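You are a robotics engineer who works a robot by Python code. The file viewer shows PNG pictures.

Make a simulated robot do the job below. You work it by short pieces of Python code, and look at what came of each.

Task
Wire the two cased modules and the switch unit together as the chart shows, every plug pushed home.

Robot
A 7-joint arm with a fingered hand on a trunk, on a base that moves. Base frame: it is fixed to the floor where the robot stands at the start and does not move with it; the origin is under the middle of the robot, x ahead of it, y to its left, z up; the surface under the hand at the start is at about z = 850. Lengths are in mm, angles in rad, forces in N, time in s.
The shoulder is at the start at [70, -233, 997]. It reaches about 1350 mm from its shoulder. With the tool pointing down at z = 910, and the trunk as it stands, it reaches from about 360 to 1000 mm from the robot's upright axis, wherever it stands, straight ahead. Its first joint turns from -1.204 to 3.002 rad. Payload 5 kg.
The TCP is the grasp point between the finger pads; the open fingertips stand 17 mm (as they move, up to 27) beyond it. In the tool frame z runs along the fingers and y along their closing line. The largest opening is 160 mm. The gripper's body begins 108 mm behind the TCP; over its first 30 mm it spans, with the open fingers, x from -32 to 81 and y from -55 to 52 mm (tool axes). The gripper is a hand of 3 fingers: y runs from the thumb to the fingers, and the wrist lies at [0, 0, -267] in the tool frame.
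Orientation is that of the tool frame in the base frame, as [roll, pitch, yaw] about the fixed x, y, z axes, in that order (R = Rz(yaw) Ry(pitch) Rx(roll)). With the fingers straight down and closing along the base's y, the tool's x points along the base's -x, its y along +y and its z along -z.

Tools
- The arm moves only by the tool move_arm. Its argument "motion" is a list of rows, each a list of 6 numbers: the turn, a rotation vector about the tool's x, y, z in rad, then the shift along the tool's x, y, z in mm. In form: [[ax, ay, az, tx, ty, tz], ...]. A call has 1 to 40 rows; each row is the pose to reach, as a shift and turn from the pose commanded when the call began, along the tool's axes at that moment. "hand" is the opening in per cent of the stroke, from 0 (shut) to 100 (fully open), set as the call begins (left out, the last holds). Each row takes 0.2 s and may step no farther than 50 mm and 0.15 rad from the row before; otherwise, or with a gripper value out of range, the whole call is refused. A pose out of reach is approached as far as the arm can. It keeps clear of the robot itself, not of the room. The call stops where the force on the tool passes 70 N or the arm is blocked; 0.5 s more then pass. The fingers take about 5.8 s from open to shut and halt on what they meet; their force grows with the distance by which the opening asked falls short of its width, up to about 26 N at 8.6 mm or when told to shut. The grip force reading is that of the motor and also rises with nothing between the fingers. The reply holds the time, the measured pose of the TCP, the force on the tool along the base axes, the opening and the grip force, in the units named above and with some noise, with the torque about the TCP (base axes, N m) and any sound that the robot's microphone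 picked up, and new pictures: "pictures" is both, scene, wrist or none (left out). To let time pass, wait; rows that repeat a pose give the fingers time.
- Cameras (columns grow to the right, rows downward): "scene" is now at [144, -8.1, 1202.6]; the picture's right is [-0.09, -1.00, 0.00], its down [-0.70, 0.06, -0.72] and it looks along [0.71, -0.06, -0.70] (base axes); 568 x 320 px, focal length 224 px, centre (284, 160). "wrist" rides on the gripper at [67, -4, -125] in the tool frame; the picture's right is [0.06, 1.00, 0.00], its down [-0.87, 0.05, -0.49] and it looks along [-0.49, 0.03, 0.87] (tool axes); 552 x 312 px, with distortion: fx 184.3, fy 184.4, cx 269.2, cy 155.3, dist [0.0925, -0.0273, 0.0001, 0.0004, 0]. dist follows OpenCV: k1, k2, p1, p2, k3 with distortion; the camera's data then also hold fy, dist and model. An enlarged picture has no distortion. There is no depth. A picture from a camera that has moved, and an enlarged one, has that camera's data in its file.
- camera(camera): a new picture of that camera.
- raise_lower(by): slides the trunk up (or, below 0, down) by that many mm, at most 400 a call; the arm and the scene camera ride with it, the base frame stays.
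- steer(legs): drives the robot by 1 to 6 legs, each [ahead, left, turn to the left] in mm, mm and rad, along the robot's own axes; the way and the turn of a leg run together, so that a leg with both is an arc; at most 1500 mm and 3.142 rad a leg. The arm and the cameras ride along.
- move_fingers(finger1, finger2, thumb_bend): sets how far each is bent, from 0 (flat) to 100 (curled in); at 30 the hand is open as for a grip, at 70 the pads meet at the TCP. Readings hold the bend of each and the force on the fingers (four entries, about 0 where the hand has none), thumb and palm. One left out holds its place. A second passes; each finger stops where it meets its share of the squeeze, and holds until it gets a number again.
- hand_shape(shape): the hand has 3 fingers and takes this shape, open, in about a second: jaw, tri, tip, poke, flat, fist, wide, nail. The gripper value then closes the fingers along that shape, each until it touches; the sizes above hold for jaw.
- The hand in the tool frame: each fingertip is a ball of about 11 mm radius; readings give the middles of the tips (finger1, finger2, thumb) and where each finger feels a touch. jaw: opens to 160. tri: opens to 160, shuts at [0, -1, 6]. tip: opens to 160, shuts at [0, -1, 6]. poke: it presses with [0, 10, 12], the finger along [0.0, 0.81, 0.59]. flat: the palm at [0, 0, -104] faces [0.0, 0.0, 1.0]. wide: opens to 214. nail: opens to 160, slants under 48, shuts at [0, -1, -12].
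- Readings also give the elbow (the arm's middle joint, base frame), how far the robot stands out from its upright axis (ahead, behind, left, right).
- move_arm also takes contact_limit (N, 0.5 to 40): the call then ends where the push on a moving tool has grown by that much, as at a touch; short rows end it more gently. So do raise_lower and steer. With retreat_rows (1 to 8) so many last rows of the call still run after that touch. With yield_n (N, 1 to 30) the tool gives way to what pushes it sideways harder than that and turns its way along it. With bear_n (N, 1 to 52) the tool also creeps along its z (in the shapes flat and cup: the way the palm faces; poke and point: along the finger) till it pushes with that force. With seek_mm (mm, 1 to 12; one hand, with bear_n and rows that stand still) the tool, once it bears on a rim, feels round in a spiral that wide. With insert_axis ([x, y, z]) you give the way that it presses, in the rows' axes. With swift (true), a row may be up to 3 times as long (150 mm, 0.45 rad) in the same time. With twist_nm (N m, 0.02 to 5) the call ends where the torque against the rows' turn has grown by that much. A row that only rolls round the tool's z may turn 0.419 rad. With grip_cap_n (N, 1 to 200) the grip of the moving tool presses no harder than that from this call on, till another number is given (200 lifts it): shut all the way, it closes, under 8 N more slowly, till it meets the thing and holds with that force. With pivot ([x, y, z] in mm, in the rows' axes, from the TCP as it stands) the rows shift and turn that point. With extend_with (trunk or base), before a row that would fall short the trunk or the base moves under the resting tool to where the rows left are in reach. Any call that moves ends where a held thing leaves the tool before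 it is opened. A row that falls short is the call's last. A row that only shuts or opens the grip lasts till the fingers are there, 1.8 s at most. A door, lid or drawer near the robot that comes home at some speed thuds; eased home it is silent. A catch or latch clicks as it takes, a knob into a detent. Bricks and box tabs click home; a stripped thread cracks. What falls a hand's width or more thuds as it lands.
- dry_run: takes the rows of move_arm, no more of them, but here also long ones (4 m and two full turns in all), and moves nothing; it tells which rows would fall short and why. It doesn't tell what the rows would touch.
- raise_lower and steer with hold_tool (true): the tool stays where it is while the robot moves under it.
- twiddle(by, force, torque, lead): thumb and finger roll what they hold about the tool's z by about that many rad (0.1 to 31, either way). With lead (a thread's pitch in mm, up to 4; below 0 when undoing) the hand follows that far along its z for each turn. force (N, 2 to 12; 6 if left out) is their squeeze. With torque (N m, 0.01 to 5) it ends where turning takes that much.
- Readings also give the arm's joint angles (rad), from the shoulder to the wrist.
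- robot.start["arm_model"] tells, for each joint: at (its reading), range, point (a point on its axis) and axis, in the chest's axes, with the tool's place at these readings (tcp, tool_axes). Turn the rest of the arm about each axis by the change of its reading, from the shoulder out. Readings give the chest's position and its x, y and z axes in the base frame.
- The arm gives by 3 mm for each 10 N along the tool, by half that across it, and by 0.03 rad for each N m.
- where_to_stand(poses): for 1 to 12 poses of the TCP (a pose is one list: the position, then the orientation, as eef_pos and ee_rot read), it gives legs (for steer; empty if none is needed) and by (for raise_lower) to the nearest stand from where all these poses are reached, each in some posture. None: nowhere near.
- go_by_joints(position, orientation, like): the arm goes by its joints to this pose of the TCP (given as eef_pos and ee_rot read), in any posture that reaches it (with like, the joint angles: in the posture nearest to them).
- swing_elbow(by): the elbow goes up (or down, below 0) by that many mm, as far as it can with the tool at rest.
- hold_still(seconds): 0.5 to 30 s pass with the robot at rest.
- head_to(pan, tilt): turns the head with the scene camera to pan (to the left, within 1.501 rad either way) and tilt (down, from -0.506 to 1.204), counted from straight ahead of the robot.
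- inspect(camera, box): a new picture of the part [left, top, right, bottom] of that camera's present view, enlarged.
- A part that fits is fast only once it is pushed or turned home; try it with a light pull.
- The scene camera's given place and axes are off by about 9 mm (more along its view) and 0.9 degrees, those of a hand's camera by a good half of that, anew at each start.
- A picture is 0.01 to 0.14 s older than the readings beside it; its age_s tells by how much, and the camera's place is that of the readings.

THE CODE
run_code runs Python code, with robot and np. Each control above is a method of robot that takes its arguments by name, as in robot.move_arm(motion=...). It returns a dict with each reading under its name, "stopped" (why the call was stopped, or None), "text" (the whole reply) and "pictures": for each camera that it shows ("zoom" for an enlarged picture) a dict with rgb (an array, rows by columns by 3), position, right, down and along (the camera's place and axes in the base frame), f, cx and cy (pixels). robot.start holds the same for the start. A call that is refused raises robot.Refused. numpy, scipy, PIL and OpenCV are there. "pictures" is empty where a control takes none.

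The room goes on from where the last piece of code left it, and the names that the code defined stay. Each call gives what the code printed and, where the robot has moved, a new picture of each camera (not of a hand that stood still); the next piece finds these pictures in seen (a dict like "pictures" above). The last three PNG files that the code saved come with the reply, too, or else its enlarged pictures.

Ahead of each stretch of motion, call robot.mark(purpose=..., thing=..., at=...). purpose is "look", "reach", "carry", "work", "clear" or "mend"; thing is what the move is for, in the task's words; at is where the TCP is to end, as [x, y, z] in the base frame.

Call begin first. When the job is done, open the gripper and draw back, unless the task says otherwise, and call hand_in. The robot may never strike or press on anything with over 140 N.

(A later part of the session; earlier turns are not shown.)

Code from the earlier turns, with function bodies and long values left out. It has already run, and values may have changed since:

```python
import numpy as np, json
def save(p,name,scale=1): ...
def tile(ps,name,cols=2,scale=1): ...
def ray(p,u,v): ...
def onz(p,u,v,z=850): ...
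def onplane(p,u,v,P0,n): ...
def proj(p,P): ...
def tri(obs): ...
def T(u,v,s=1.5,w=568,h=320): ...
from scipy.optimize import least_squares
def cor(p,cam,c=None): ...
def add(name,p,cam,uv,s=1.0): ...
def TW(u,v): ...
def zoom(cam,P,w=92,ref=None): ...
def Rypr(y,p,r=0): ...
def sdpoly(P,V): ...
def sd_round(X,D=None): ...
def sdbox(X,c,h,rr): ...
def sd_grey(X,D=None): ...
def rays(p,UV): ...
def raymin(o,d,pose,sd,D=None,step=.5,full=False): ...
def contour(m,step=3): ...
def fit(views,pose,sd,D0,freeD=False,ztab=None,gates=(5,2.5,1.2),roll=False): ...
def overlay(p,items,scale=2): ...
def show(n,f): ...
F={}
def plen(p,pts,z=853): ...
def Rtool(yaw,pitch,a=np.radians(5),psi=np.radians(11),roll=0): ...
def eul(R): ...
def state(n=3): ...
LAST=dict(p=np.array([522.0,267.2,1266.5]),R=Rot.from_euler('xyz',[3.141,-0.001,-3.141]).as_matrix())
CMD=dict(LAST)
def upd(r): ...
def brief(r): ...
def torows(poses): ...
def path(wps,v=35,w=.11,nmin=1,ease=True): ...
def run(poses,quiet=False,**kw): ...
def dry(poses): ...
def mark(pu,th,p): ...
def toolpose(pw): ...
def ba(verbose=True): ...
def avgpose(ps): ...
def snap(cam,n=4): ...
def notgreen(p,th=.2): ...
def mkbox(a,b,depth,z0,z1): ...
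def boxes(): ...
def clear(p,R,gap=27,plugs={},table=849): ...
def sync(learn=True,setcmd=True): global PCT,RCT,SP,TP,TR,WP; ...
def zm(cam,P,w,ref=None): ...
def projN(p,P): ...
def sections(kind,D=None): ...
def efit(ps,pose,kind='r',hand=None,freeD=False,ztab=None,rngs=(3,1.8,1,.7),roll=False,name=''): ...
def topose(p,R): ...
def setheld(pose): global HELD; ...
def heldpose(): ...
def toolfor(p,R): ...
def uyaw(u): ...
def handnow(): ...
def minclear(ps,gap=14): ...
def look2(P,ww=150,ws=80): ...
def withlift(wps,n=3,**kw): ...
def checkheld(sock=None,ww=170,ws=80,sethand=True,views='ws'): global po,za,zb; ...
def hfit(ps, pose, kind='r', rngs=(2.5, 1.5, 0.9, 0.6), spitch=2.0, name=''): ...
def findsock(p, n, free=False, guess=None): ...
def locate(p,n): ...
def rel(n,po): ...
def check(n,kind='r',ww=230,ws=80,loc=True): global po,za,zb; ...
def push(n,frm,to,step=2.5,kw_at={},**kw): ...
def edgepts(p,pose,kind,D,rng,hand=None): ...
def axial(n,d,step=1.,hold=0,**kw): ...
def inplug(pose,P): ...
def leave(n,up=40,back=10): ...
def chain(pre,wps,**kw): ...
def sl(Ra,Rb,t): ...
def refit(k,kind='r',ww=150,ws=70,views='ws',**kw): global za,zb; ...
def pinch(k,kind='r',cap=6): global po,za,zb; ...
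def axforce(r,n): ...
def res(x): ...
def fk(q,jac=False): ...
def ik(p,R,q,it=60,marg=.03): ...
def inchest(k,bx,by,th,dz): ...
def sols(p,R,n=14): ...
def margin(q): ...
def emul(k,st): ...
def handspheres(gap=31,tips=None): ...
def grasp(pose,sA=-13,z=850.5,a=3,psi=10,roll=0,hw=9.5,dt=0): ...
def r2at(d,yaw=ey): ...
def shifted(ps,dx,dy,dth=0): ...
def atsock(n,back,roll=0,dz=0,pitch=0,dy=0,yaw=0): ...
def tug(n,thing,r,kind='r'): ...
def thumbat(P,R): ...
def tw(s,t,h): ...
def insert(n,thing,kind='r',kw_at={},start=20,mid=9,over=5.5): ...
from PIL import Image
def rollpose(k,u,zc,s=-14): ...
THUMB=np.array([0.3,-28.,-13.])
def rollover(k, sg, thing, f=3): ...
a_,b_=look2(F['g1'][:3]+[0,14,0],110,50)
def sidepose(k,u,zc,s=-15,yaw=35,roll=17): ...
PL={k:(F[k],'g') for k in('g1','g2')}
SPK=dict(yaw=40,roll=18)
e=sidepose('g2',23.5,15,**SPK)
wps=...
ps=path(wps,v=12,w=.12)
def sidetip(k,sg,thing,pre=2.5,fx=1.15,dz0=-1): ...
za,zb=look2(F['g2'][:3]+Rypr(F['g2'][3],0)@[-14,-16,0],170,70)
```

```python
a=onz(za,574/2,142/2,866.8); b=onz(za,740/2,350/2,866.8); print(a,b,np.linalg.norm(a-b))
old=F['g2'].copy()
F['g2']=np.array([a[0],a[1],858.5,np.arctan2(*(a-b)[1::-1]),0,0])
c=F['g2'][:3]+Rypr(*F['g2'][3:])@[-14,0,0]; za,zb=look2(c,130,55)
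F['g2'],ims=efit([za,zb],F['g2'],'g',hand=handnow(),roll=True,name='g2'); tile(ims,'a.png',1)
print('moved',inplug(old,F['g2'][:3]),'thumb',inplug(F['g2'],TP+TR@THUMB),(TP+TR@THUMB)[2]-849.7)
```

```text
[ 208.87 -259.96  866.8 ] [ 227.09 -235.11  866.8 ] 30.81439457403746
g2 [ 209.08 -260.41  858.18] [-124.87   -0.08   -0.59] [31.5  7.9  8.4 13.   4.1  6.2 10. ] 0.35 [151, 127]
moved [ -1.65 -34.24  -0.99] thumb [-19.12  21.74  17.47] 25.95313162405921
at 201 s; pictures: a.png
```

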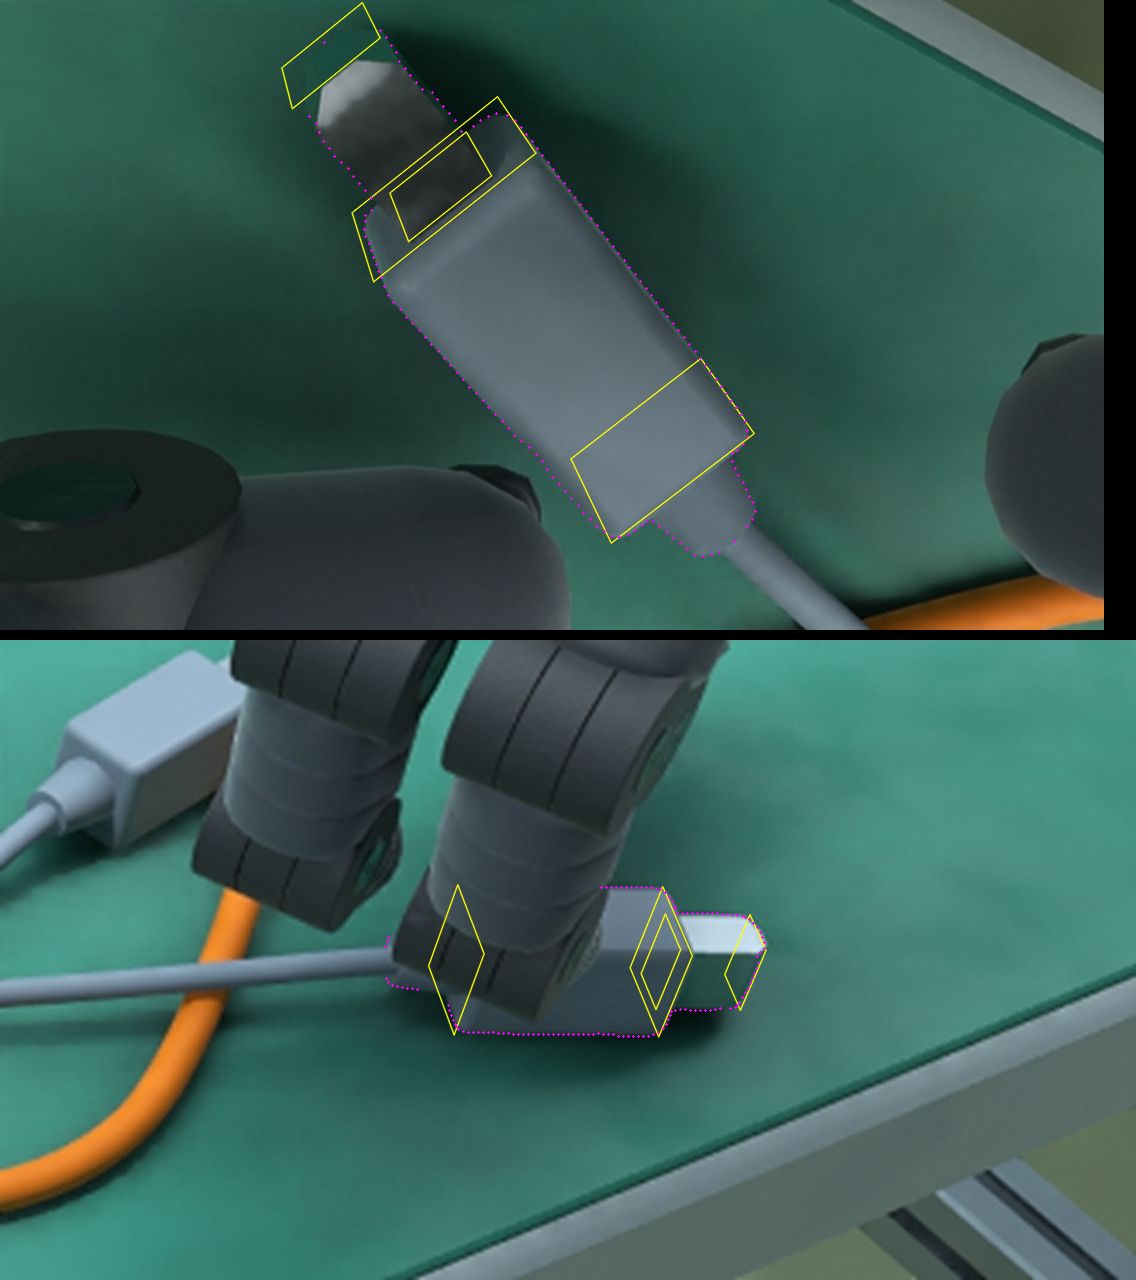

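```python
zz=zm('scene',F['g1'][:3]+[0,14,0],50,SP); F['g1'],_=efit([zz,zm('wrist',F['g1'][:3]+[0,14,0],110,WP)],F['g1'],'g',hand=handnow(),ztab=849.7,name='g1'); F['g1'][4:]=0
PL={k:(F[k],'g') for k in('g1','g2')}
SPK=dict(yaw=-10,roll=13,s=-18)
e=sidepose('g1',-22.5,20,**SPK); print(clear(*e,31,PL,table=849.7))
m=sidepose('g1',-32,27,yaw=-4,roll=14.5,s=-10)
ps=path([m,e],v=9,w=.1); print(len(ps),[min(min(v) for kk,v in clear(p,R,31,PL,table=849.7).items()) for p,R in ps])
mark('reach','grey lead, first plug: to roll it a quarter turn',e[0])
r=run(ps); sync(); refit('g1','g',ww=170,ws=70)
print('thumb',inplug(F['g1'],TP+TR@THUMB),(TP+TR@THUMB)[2]-849.7)
```

```text
g1 [ 289.5  -247.67  858.85] [-84.62  -1.55   0.09] [31.5  7.9  8.4 13.   4.1  6.2 10. ] 0.34 [110, 167]
{'g1': [29.1, 16.6, 4.1], 'g2': [40.4, 55.7, 20.4], 'table': [17.4, 17.4, 9.4]}
7 [3.0, 5.0, 11.0, 15.6, 9.4, 5.3, 4.1]
t 202.8 stop: None pos [268.1, -200.8, 864.7] F [-0.7, 0.1, -0.4] T [-0.02, 0.0, 0.04] gap 31.4 grip 0.0
  ff [0.0, 0.0, 0.1, 0.1, 0.0, 0.1] tips [[15.6, 26.1, -11.9], [-15.3, 27.0, -11.3], [-0.4, -27.8, -12.7]] bend [67.0, 67.0, 53.0] q [2.023, 0.674, -2.021, 1.909, -1.176, 0.466, 0.613]
  > joints allow a turn about the tool's z of: [2.443, -3.665]
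  meas-cmd [-0.05  0.98  1.37] [0.18 0.27 0.35]
tool [ 268.34 -201.72  864.19] -cmd [0.18 0.06 0.86] [0.15 0.24 0.25]
g1 [ 289.67 -247.52  859.01] [-81.58  -7.12  -0.13] [31.5  7.9  8.4 13.   4.1  6.2 10. ] 0.34 [107, 74]
thumb [-19.02 -21.36  11.48] 20.78984405291112
at 203 s; pictures: scene, wrist, a.png
```

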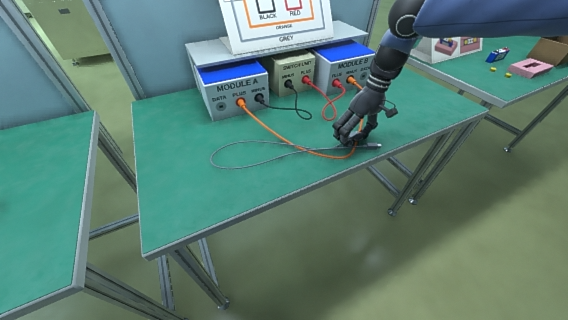

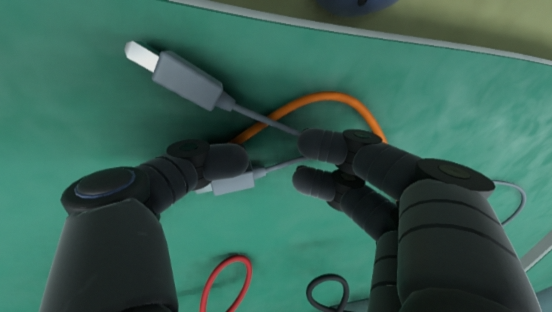

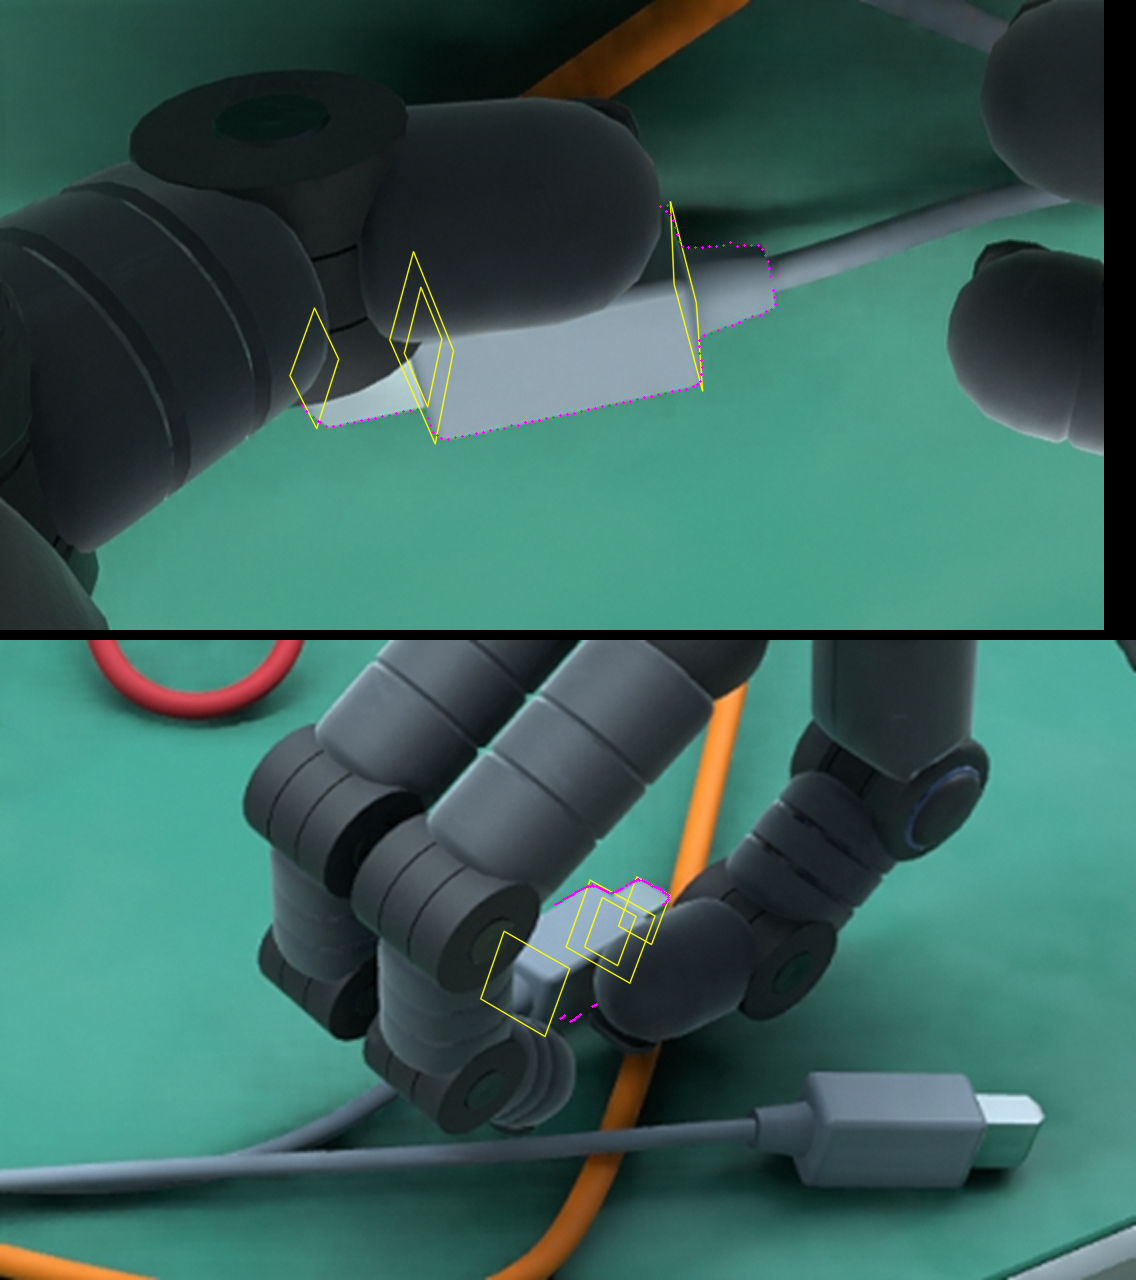

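```python
F['g1']=np.array([289.5,-247.67,858.5,np.radians(-84.3),0,0])
lat=Rypr(F['g1'][3],0)[:,1]; p0=CMD['p'].copy(); R=CMD['R']
g=abs(inplug(F['g1'],p0+R@THUMB)[1])-19.1+1.5; print(g)
ARC=lambda x:np.interp(x,[0,3.9,10,15,19.6,24],[0,3.1,6,7.4,8.2,8.6])
q0=p0+lat*g+[0,0,-1.8]
ps=[(p0+lat*g*.4+[0,0,-1.2],R),(q0,R)]+[(q0+lat*x+[0,0,ARC(x)],R) for x in(2,4,6,8,10)]
mark('work','grey lead, first plug: roll it a quarter turn',q0+lat*20+[0,0,8])
r=run(ps); sync(setcmd=False)
za,zb=look2(F['g1'][:3]+Rypr(F['g1'][3],0)@[-14,8,0],130,55); tile([overlay(za,[]),overlay(zb,[])],'a.png',1)
```

```text
4.449053722758908
t 204.5 stop: None pos [281.2, -200.7, 868.4] F [0.5, 0.4, 0.1] T [-0.04, -0.03, -0.01] gap 31.4 grip 0.2
  ff [0.0, 0.0, 0.0, 0.0, 0.1, 0.1] tips [[15.6, 26.1, -11.9], [-15.3, 27.0, -11.3], [-0.4, -27.8, -12.7]] bend [67.0, 67.0, 53.0] q [2.021, 0.653, -2.012, 1.881, -1.18, 0.476, 0.607]
  > joints allow a turn about the tool's z of: [2.443, -3.665]
  meas-cmd [-1.51 -0.41  0.01] [ 0.14 -0.03  0.1 ]
tool [ 281.94 -200.63  868.2 ] -cmd [-0.77 -0.34 -0.19] [-0.03 -0.02  0.06]
at 205 s; pictures: scene, wrist, a.png
```

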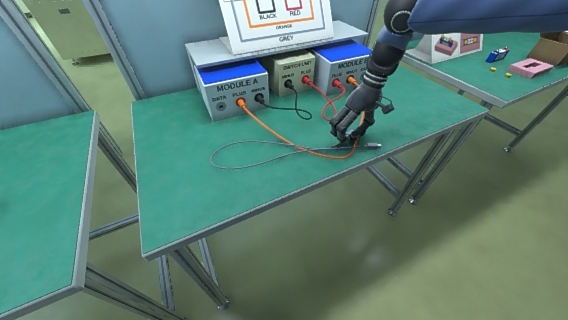

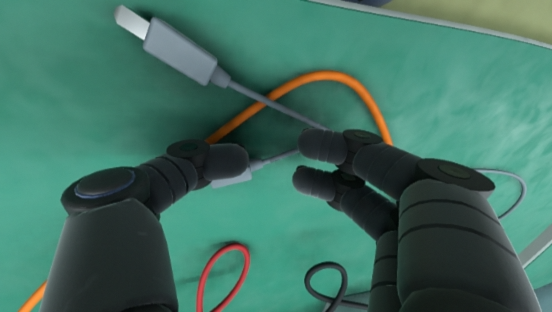

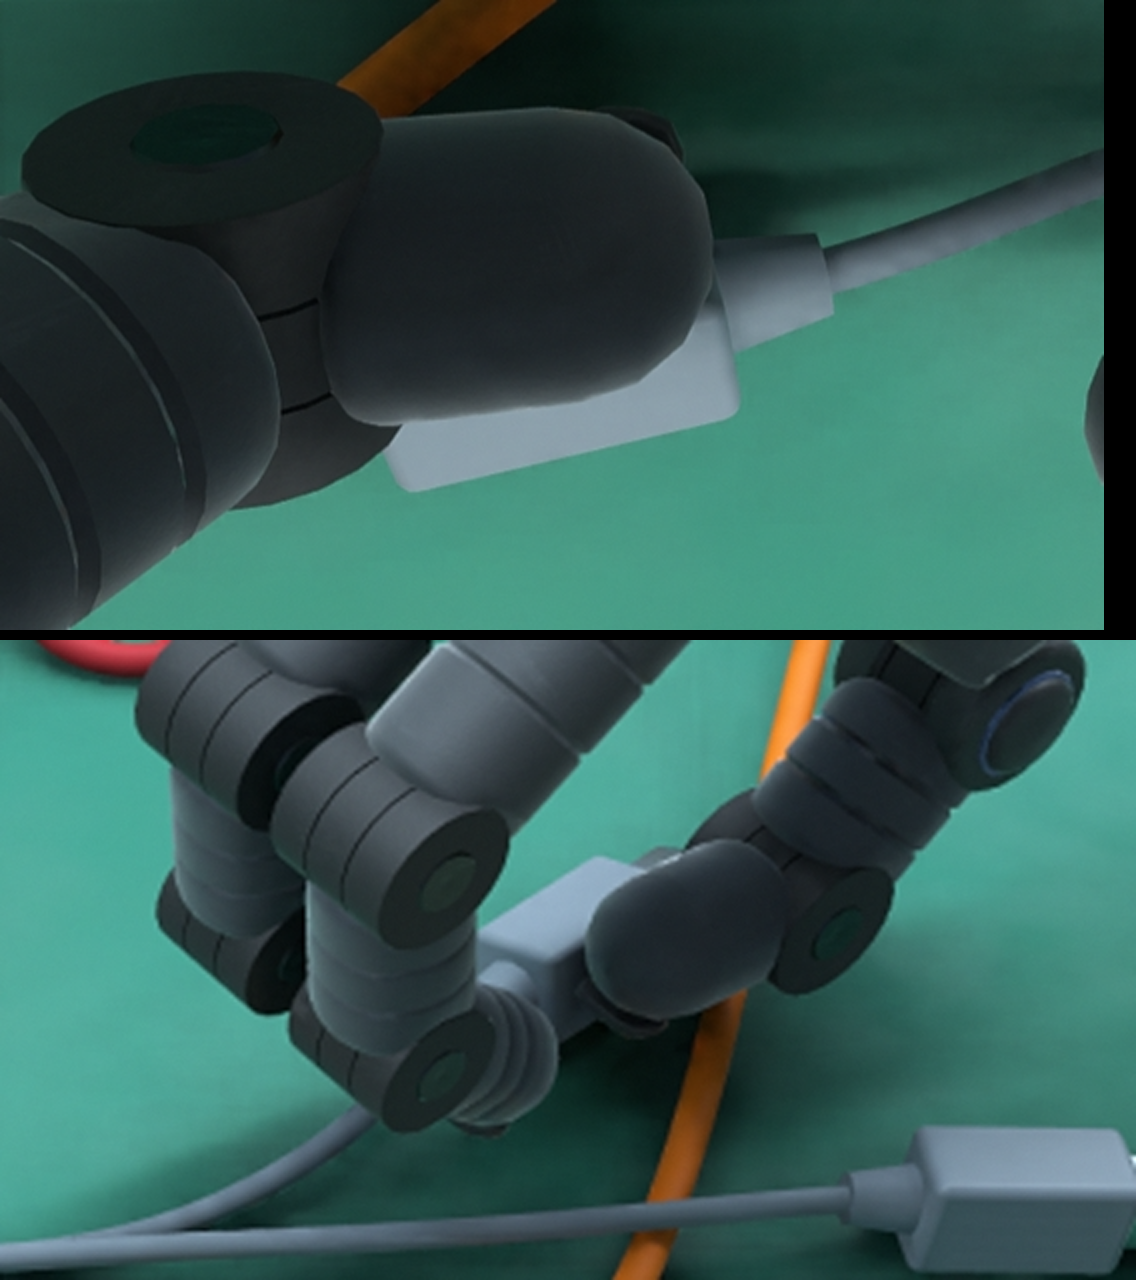

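```python
t=np.radians(22); po=F['g1'].copy(); po[5]=-t
po[:3]+=Rypr(po[3],0)@[0,6.4-6.4*np.cos(t)+6.9*np.sin(t),6.4*np.sin(t)+6.9*np.cos(t)-6.9]
tile([overlay(za,[(po,'g')]),overlay(zb,[(po,'g')])],'b.png',1)
r=run([(q0+lat*x+[0,0,ARC(x)],R) for x in(12,14,16,18,20,22)]); sync(setcmd=False)
za,zb=look2(F['g1'][:3]+Rypr(F['g1'][3],0)@[-14,14,0],130,55); tile([overlay(za,[]),overlay(zb,[])],'a.png',1)
```

```text
t 206.0 stop: None pos [292.4, -198.7, 870.3] F [0.2, 0.0, 1.0] T [-0.02, -0.05, -0.03] gap 31.4 grip 0.0
  ff [0.0, 0.0, 0.1, 0.0, 0.5, 0.1] tips [[15.6, 26.1, -11.9], [-15.3, 27.0, -11.3], [-0.4, -27.8, -12.7]] bend [67.0, 67.0, 53.0] q [2.016, 0.632, -2.007, 1.859, -1.183, 0.483, 0.607]
  > touch: [-, -, [-7.0, -29.6, -1.8]]
  > joints allow a turn about the tool's z of: [2.443, -3.665]
  meas-cmd [-2.25  0.39 -0.51] [ 0.14 -0.03  0.1 ]
tool [ 293.74 -199.07  871.89] -cmd [-0.92  0.02  1.08] [-0.   -0.   -0.02]
at 206 s; pictures: scene, wrist, b.png, a.png
```

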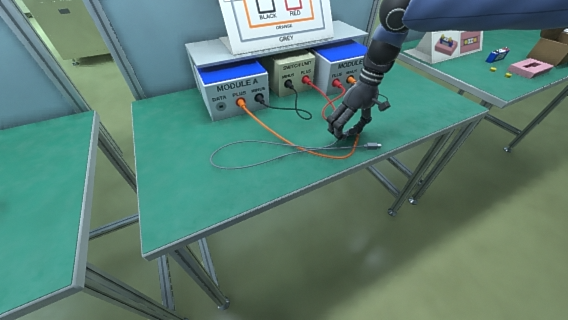

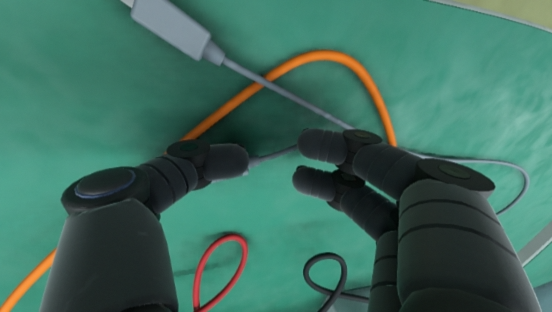

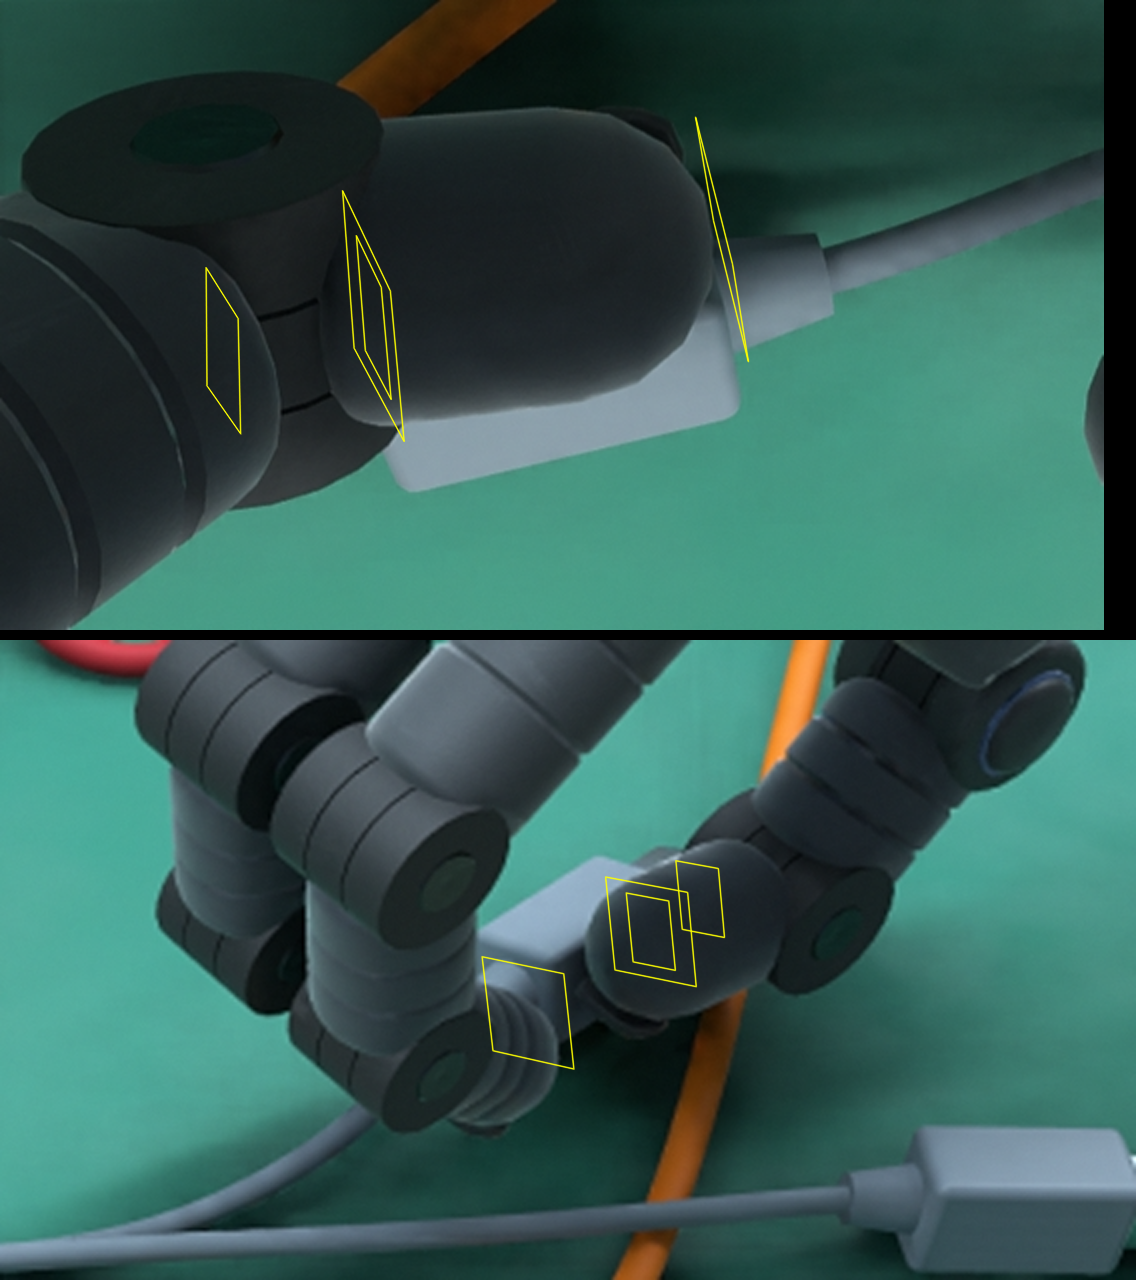

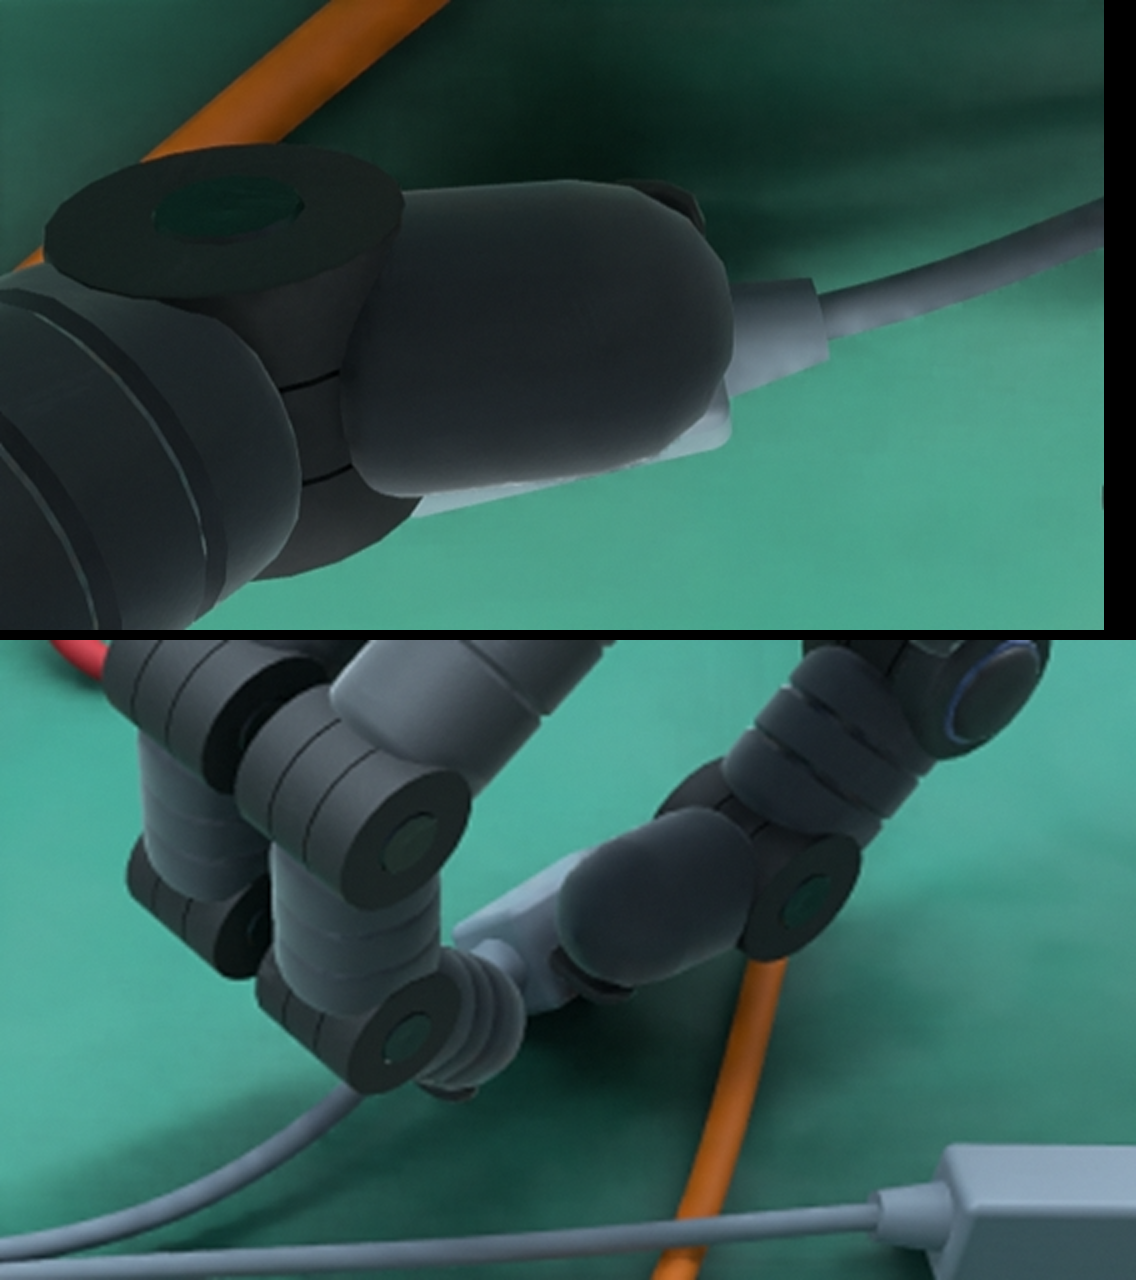

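```python
c=F['g1'][:3]+Rypr(F['g1'][3],0)@[-28,17,2]
za,zb=look2(c,90,32)
ims=[overlay(za,[]),overlay(zb,[])]
tile(ims,'a.png',1)
print(LAST.keys()); print(r['text'])
zf=robot.inspect(camera='scene',box=[195,100,395,190])['pictures']['zoom']; Image.fromarray(zf['rgb']).resize((1136,640),Image.LANCZOS).save('b.png')
```

```text
dict_keys(['p', 'R', 'r'])
time_s: 206.0
eef_pos: [292.4, -198.7, 870.3]
ee_rot: [2.91, -0.004, 3.067]
force: [0.2, 0.0, 1.0]
ft_torque: [-0.02, -0.05, -0.03]
finger_gap: 31.4
grasp_force: 0.0
shape: nail
bend: [67.0, 67.0, 53.0]
finger forces: [0.0, 0.0, 0.1, 0.0, 0.5, 0.1]
fingertips: [[15.6, 26.1, -11.9], [-15.3, 27.0, -11.3], [-0.4, -27.8, -12.7]]
touch: [-, -, [-7.0, -29.6, -1.8]]
joint angles: [2.016, 0.632, -2.007, 1.859, -1.183, 0.483, 0.607]
elbow: [-129.9, -363.7, 1316.3]
joints allow a turn about the tool's z of: [2.443, -3.665]
trunk travel left (down, up): [-518.0, 422.0]
robot x, y, heading: [-161.1, 371.2, -0.703]
stands out: [814.0, 280.0, 280.0, 635.0]
chest position: [-163.5, 365.0, 1126.6]
chest axes: [[0.7618, -0.6477, -0.0047], [0.6478, 0.7618, 0.0036], [0.0012, -0.0058, 1.0]]
head pan, tilt: [0.098, 0.799]
at 206 s; pictures: a.png, b.png
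```

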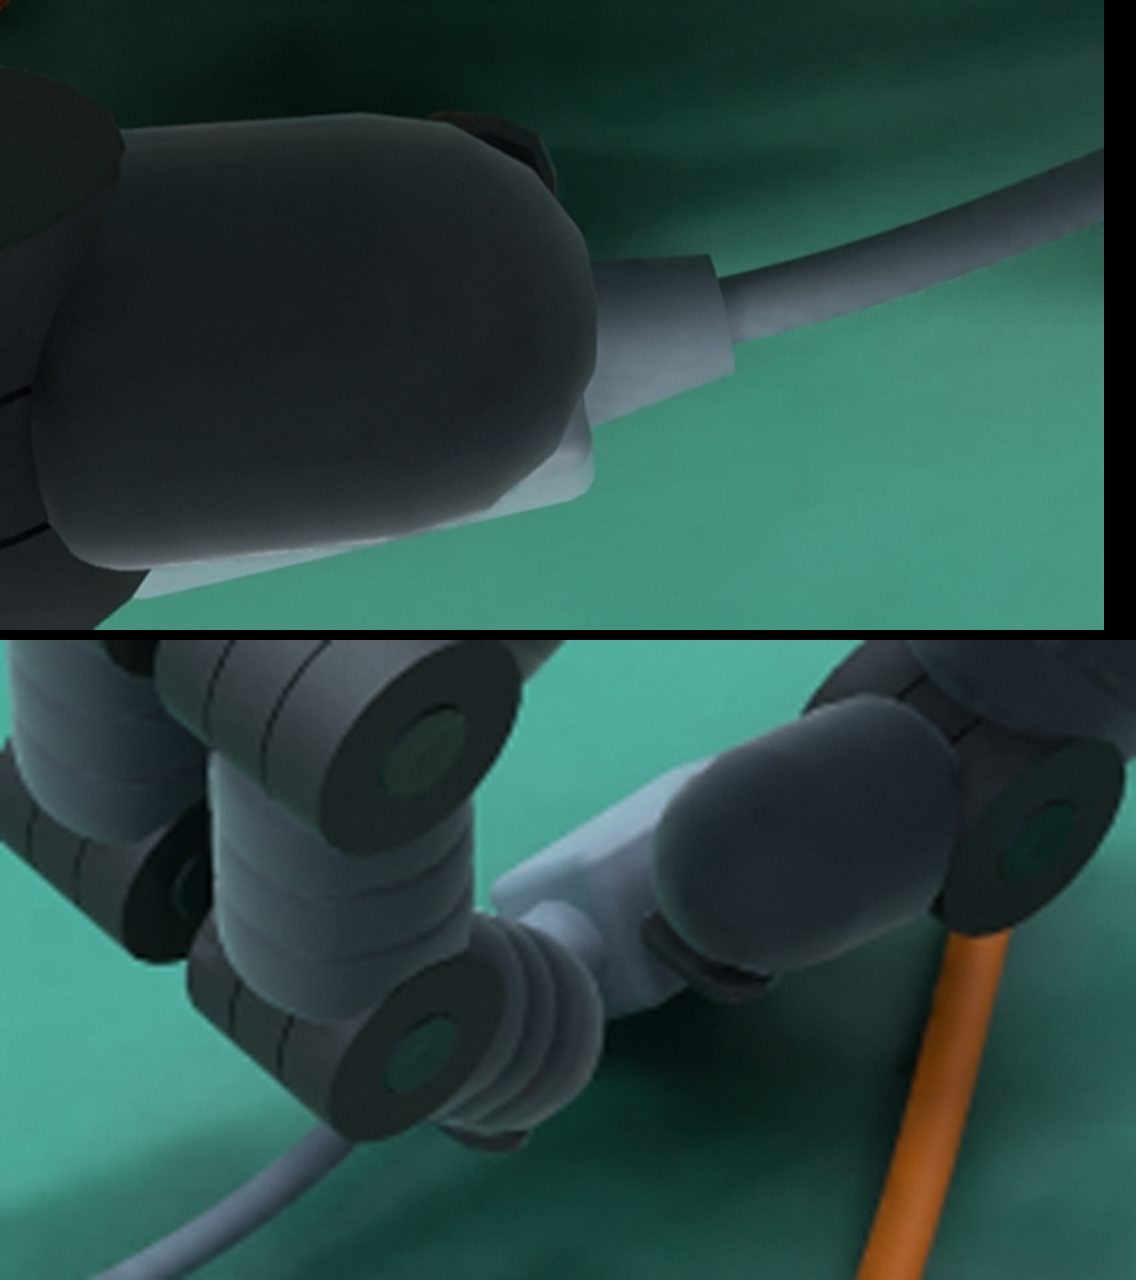

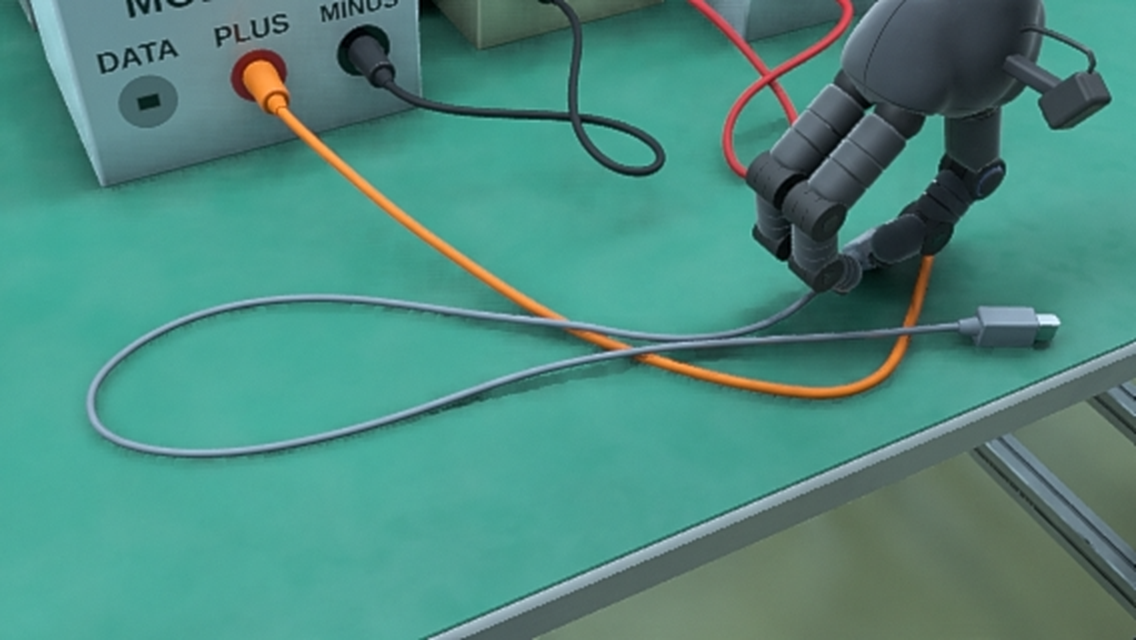

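```python
hw,hh=7.4,7.9
obs=[(zb,(-31,hw,hh),(493,250)),(zb,(-31,-hw,hh),(588,238)),(zb,(-31,-hw,-hh),(645,368)),(za,(-31,hw,hh),(590,492)),(za,(-41.5,0,0),(723,312))]
def res(x): 
    R_=Rypr(*x[3:]); return np.concatenate([np.array(proj(p,x[:3]+R_@np.array(P)))*2-np.array(uv) for p,P,uv in obs]+[[x[4]*200,(x[3]-np.radians(-84))*100]])
s=least_squares(res,[305,-246,861,np.radians(-84),0,-.8]); po=s.x; print(po[:3],np.degrees(po[3:]),s.fun.round(1))
tile([overlay(za,[(po,'g')]),overlay(zb,[(po,'g')])],'a.png',1)
print('thumb',inplug(po,TP+TR@THUMB),'touch',inplug(po,TP+TR@[-7,-29.6,-1.8]), 'moved',inplug(F['g1'],po[:3]))
```

```text
[ 306.31 -248.3   862.51] [-86.31   0.19 -37.47] [ -6.6 -11.    2.7  -9.9  -7.6   1.8  -1.1  -7.9  -1.8  -6.1   0.7  -4. ]
thumb [-20.05 -13.9   15.68] touch [-20.01  -6.58   4.38] moved [ 2.29 16.66  4.01]
at 206 s; pictures: a.png
```

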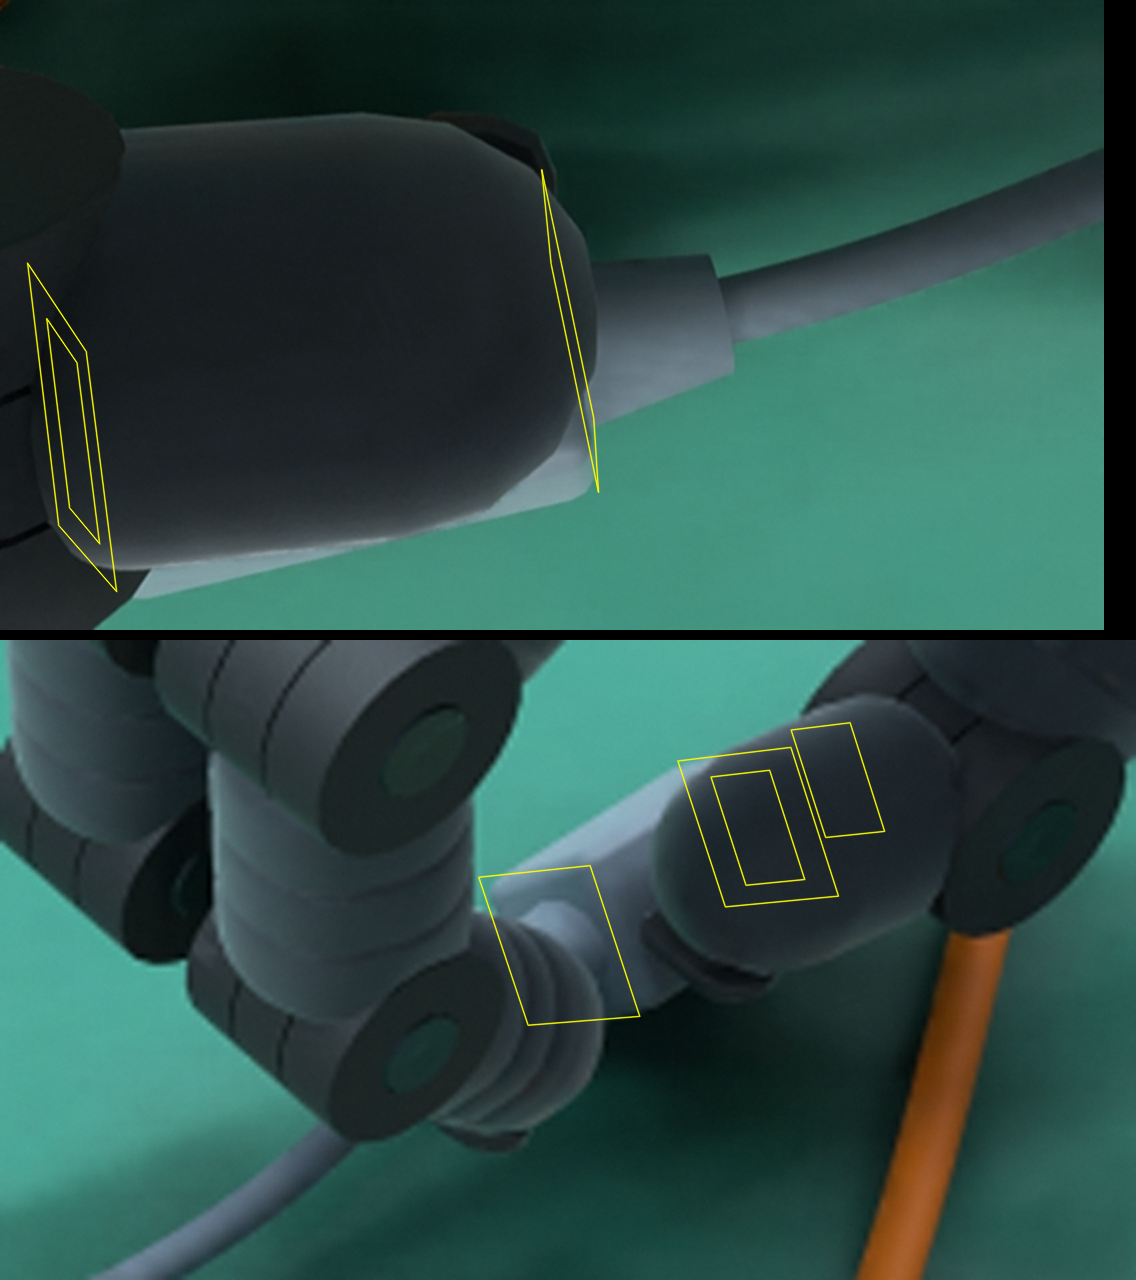

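```python
p0=CMD['p'].copy()
mark('work','grey lead, first plug: roll it a quarter turn',p0+lat*9+[0,0,3.8])
r=run([(p0+lat*x+[0,0,z_],R) for x,z_ in((1.5,.9),(3,1.7),(4.5,2.4),(6,2.9),(7.5,3.3),(9,3.6))]); sync(setcmd=False)
za,zb=look2(F['g1'][:3]+Rypr(F['g1'][3],0)@[-18,24,0],130,45); tile([overlay(za,[]),overlay(zb,[])],'a.png',1)
```

```text
t 207.5 stop: None pos [301.5, -198.0, 876.1] F [-0.3, -0.1, 0.0] T [0.0, 0.01, 0.01] gap 31.4 grip 0.0
  ff [0.0, 0.1, 0.0, 0.1, 0.1, 0.0] tips [[15.6, 26.1, -11.9], [-15.3, 27.0, -11.3], [-0.4, -27.8, -12.7]] bend [67.0, 67.0, 53.0] q [2.026, 0.614, -2.018, 1.843, -1.173, 0.497, 0.609]
  > joints allow a turn about the tool's z of: [2.443, -3.665]
  meas-cmd [-2.11  0.2   1.69] [ 0.14 -0.03  0.1 ]
tool [ 302.32 -196.99  875.68] -cmd [-1.29  1.21  1.28] [-0.01 -0.08  0.15]
at 208 s; pictures: scene, wrist, a.png
```

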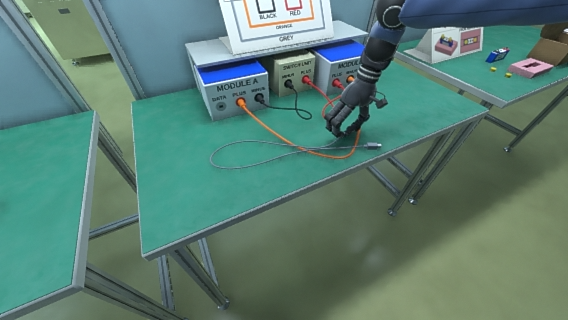

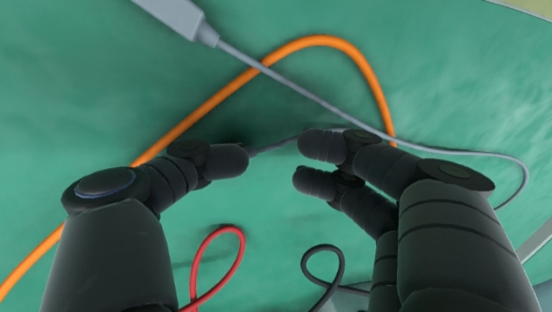

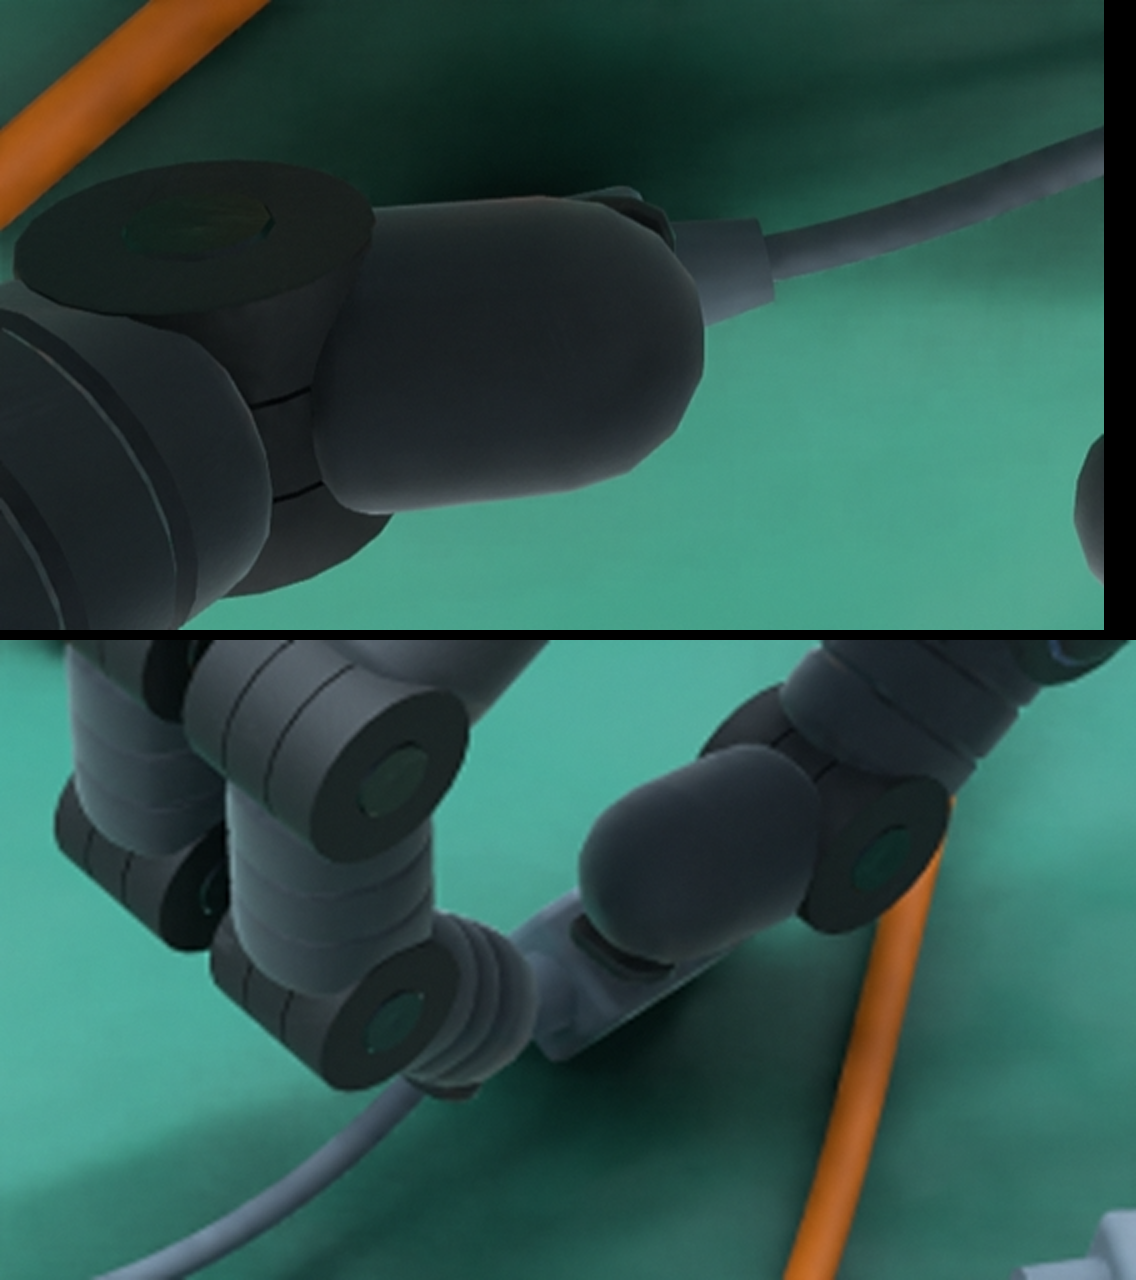

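```python
obs=[(zb,(-31,-hw,hh),(537,277)),(zb,(-31,-hw,-hh),(615,372)),(zb,(-31,hw,-hh),(556,419)),(za,(-31,-hw,-hh),(636,192)),(za,(-41.5,0,0),(766,259))]
s=least_squares(res,[305,-246,861,np.radians(-84),0,-1.1]); po=s.x; print(po[:3],np.degrees(po[3:]),s.fun.round(1))
print('thumb',inplug(po,TP+TR@THUMB), 'moved',inplug(F['g1'],po[:3]))
zb2=zm('scene',po[:3]+Rypr(po[3],0)@[-25,0,0],24,SP)
def bright(p,g=.6):
    q=dict(p); q['rgb']=(255*(p['rgb']/255.)**g).astype(np.uint8); return q
tile([overlay(bright(zb2),[]),overlay(bright(zb2),[(po,'g')])],'a.png',1)
```

```text
[ 308.77 -247.86  862.29] [-85.72  -0.06 -64.02] [ 0.7 -5.7 -4.1 -5.2 -4.4  0.6  1.1 -2.1 -3.6 -6.7 -0.2 -3. ]
thumb [-21.37  -7.38  19.7 ] moved [ 2.11 19.15  3.79]
at 208 s; pictures: a.png
```

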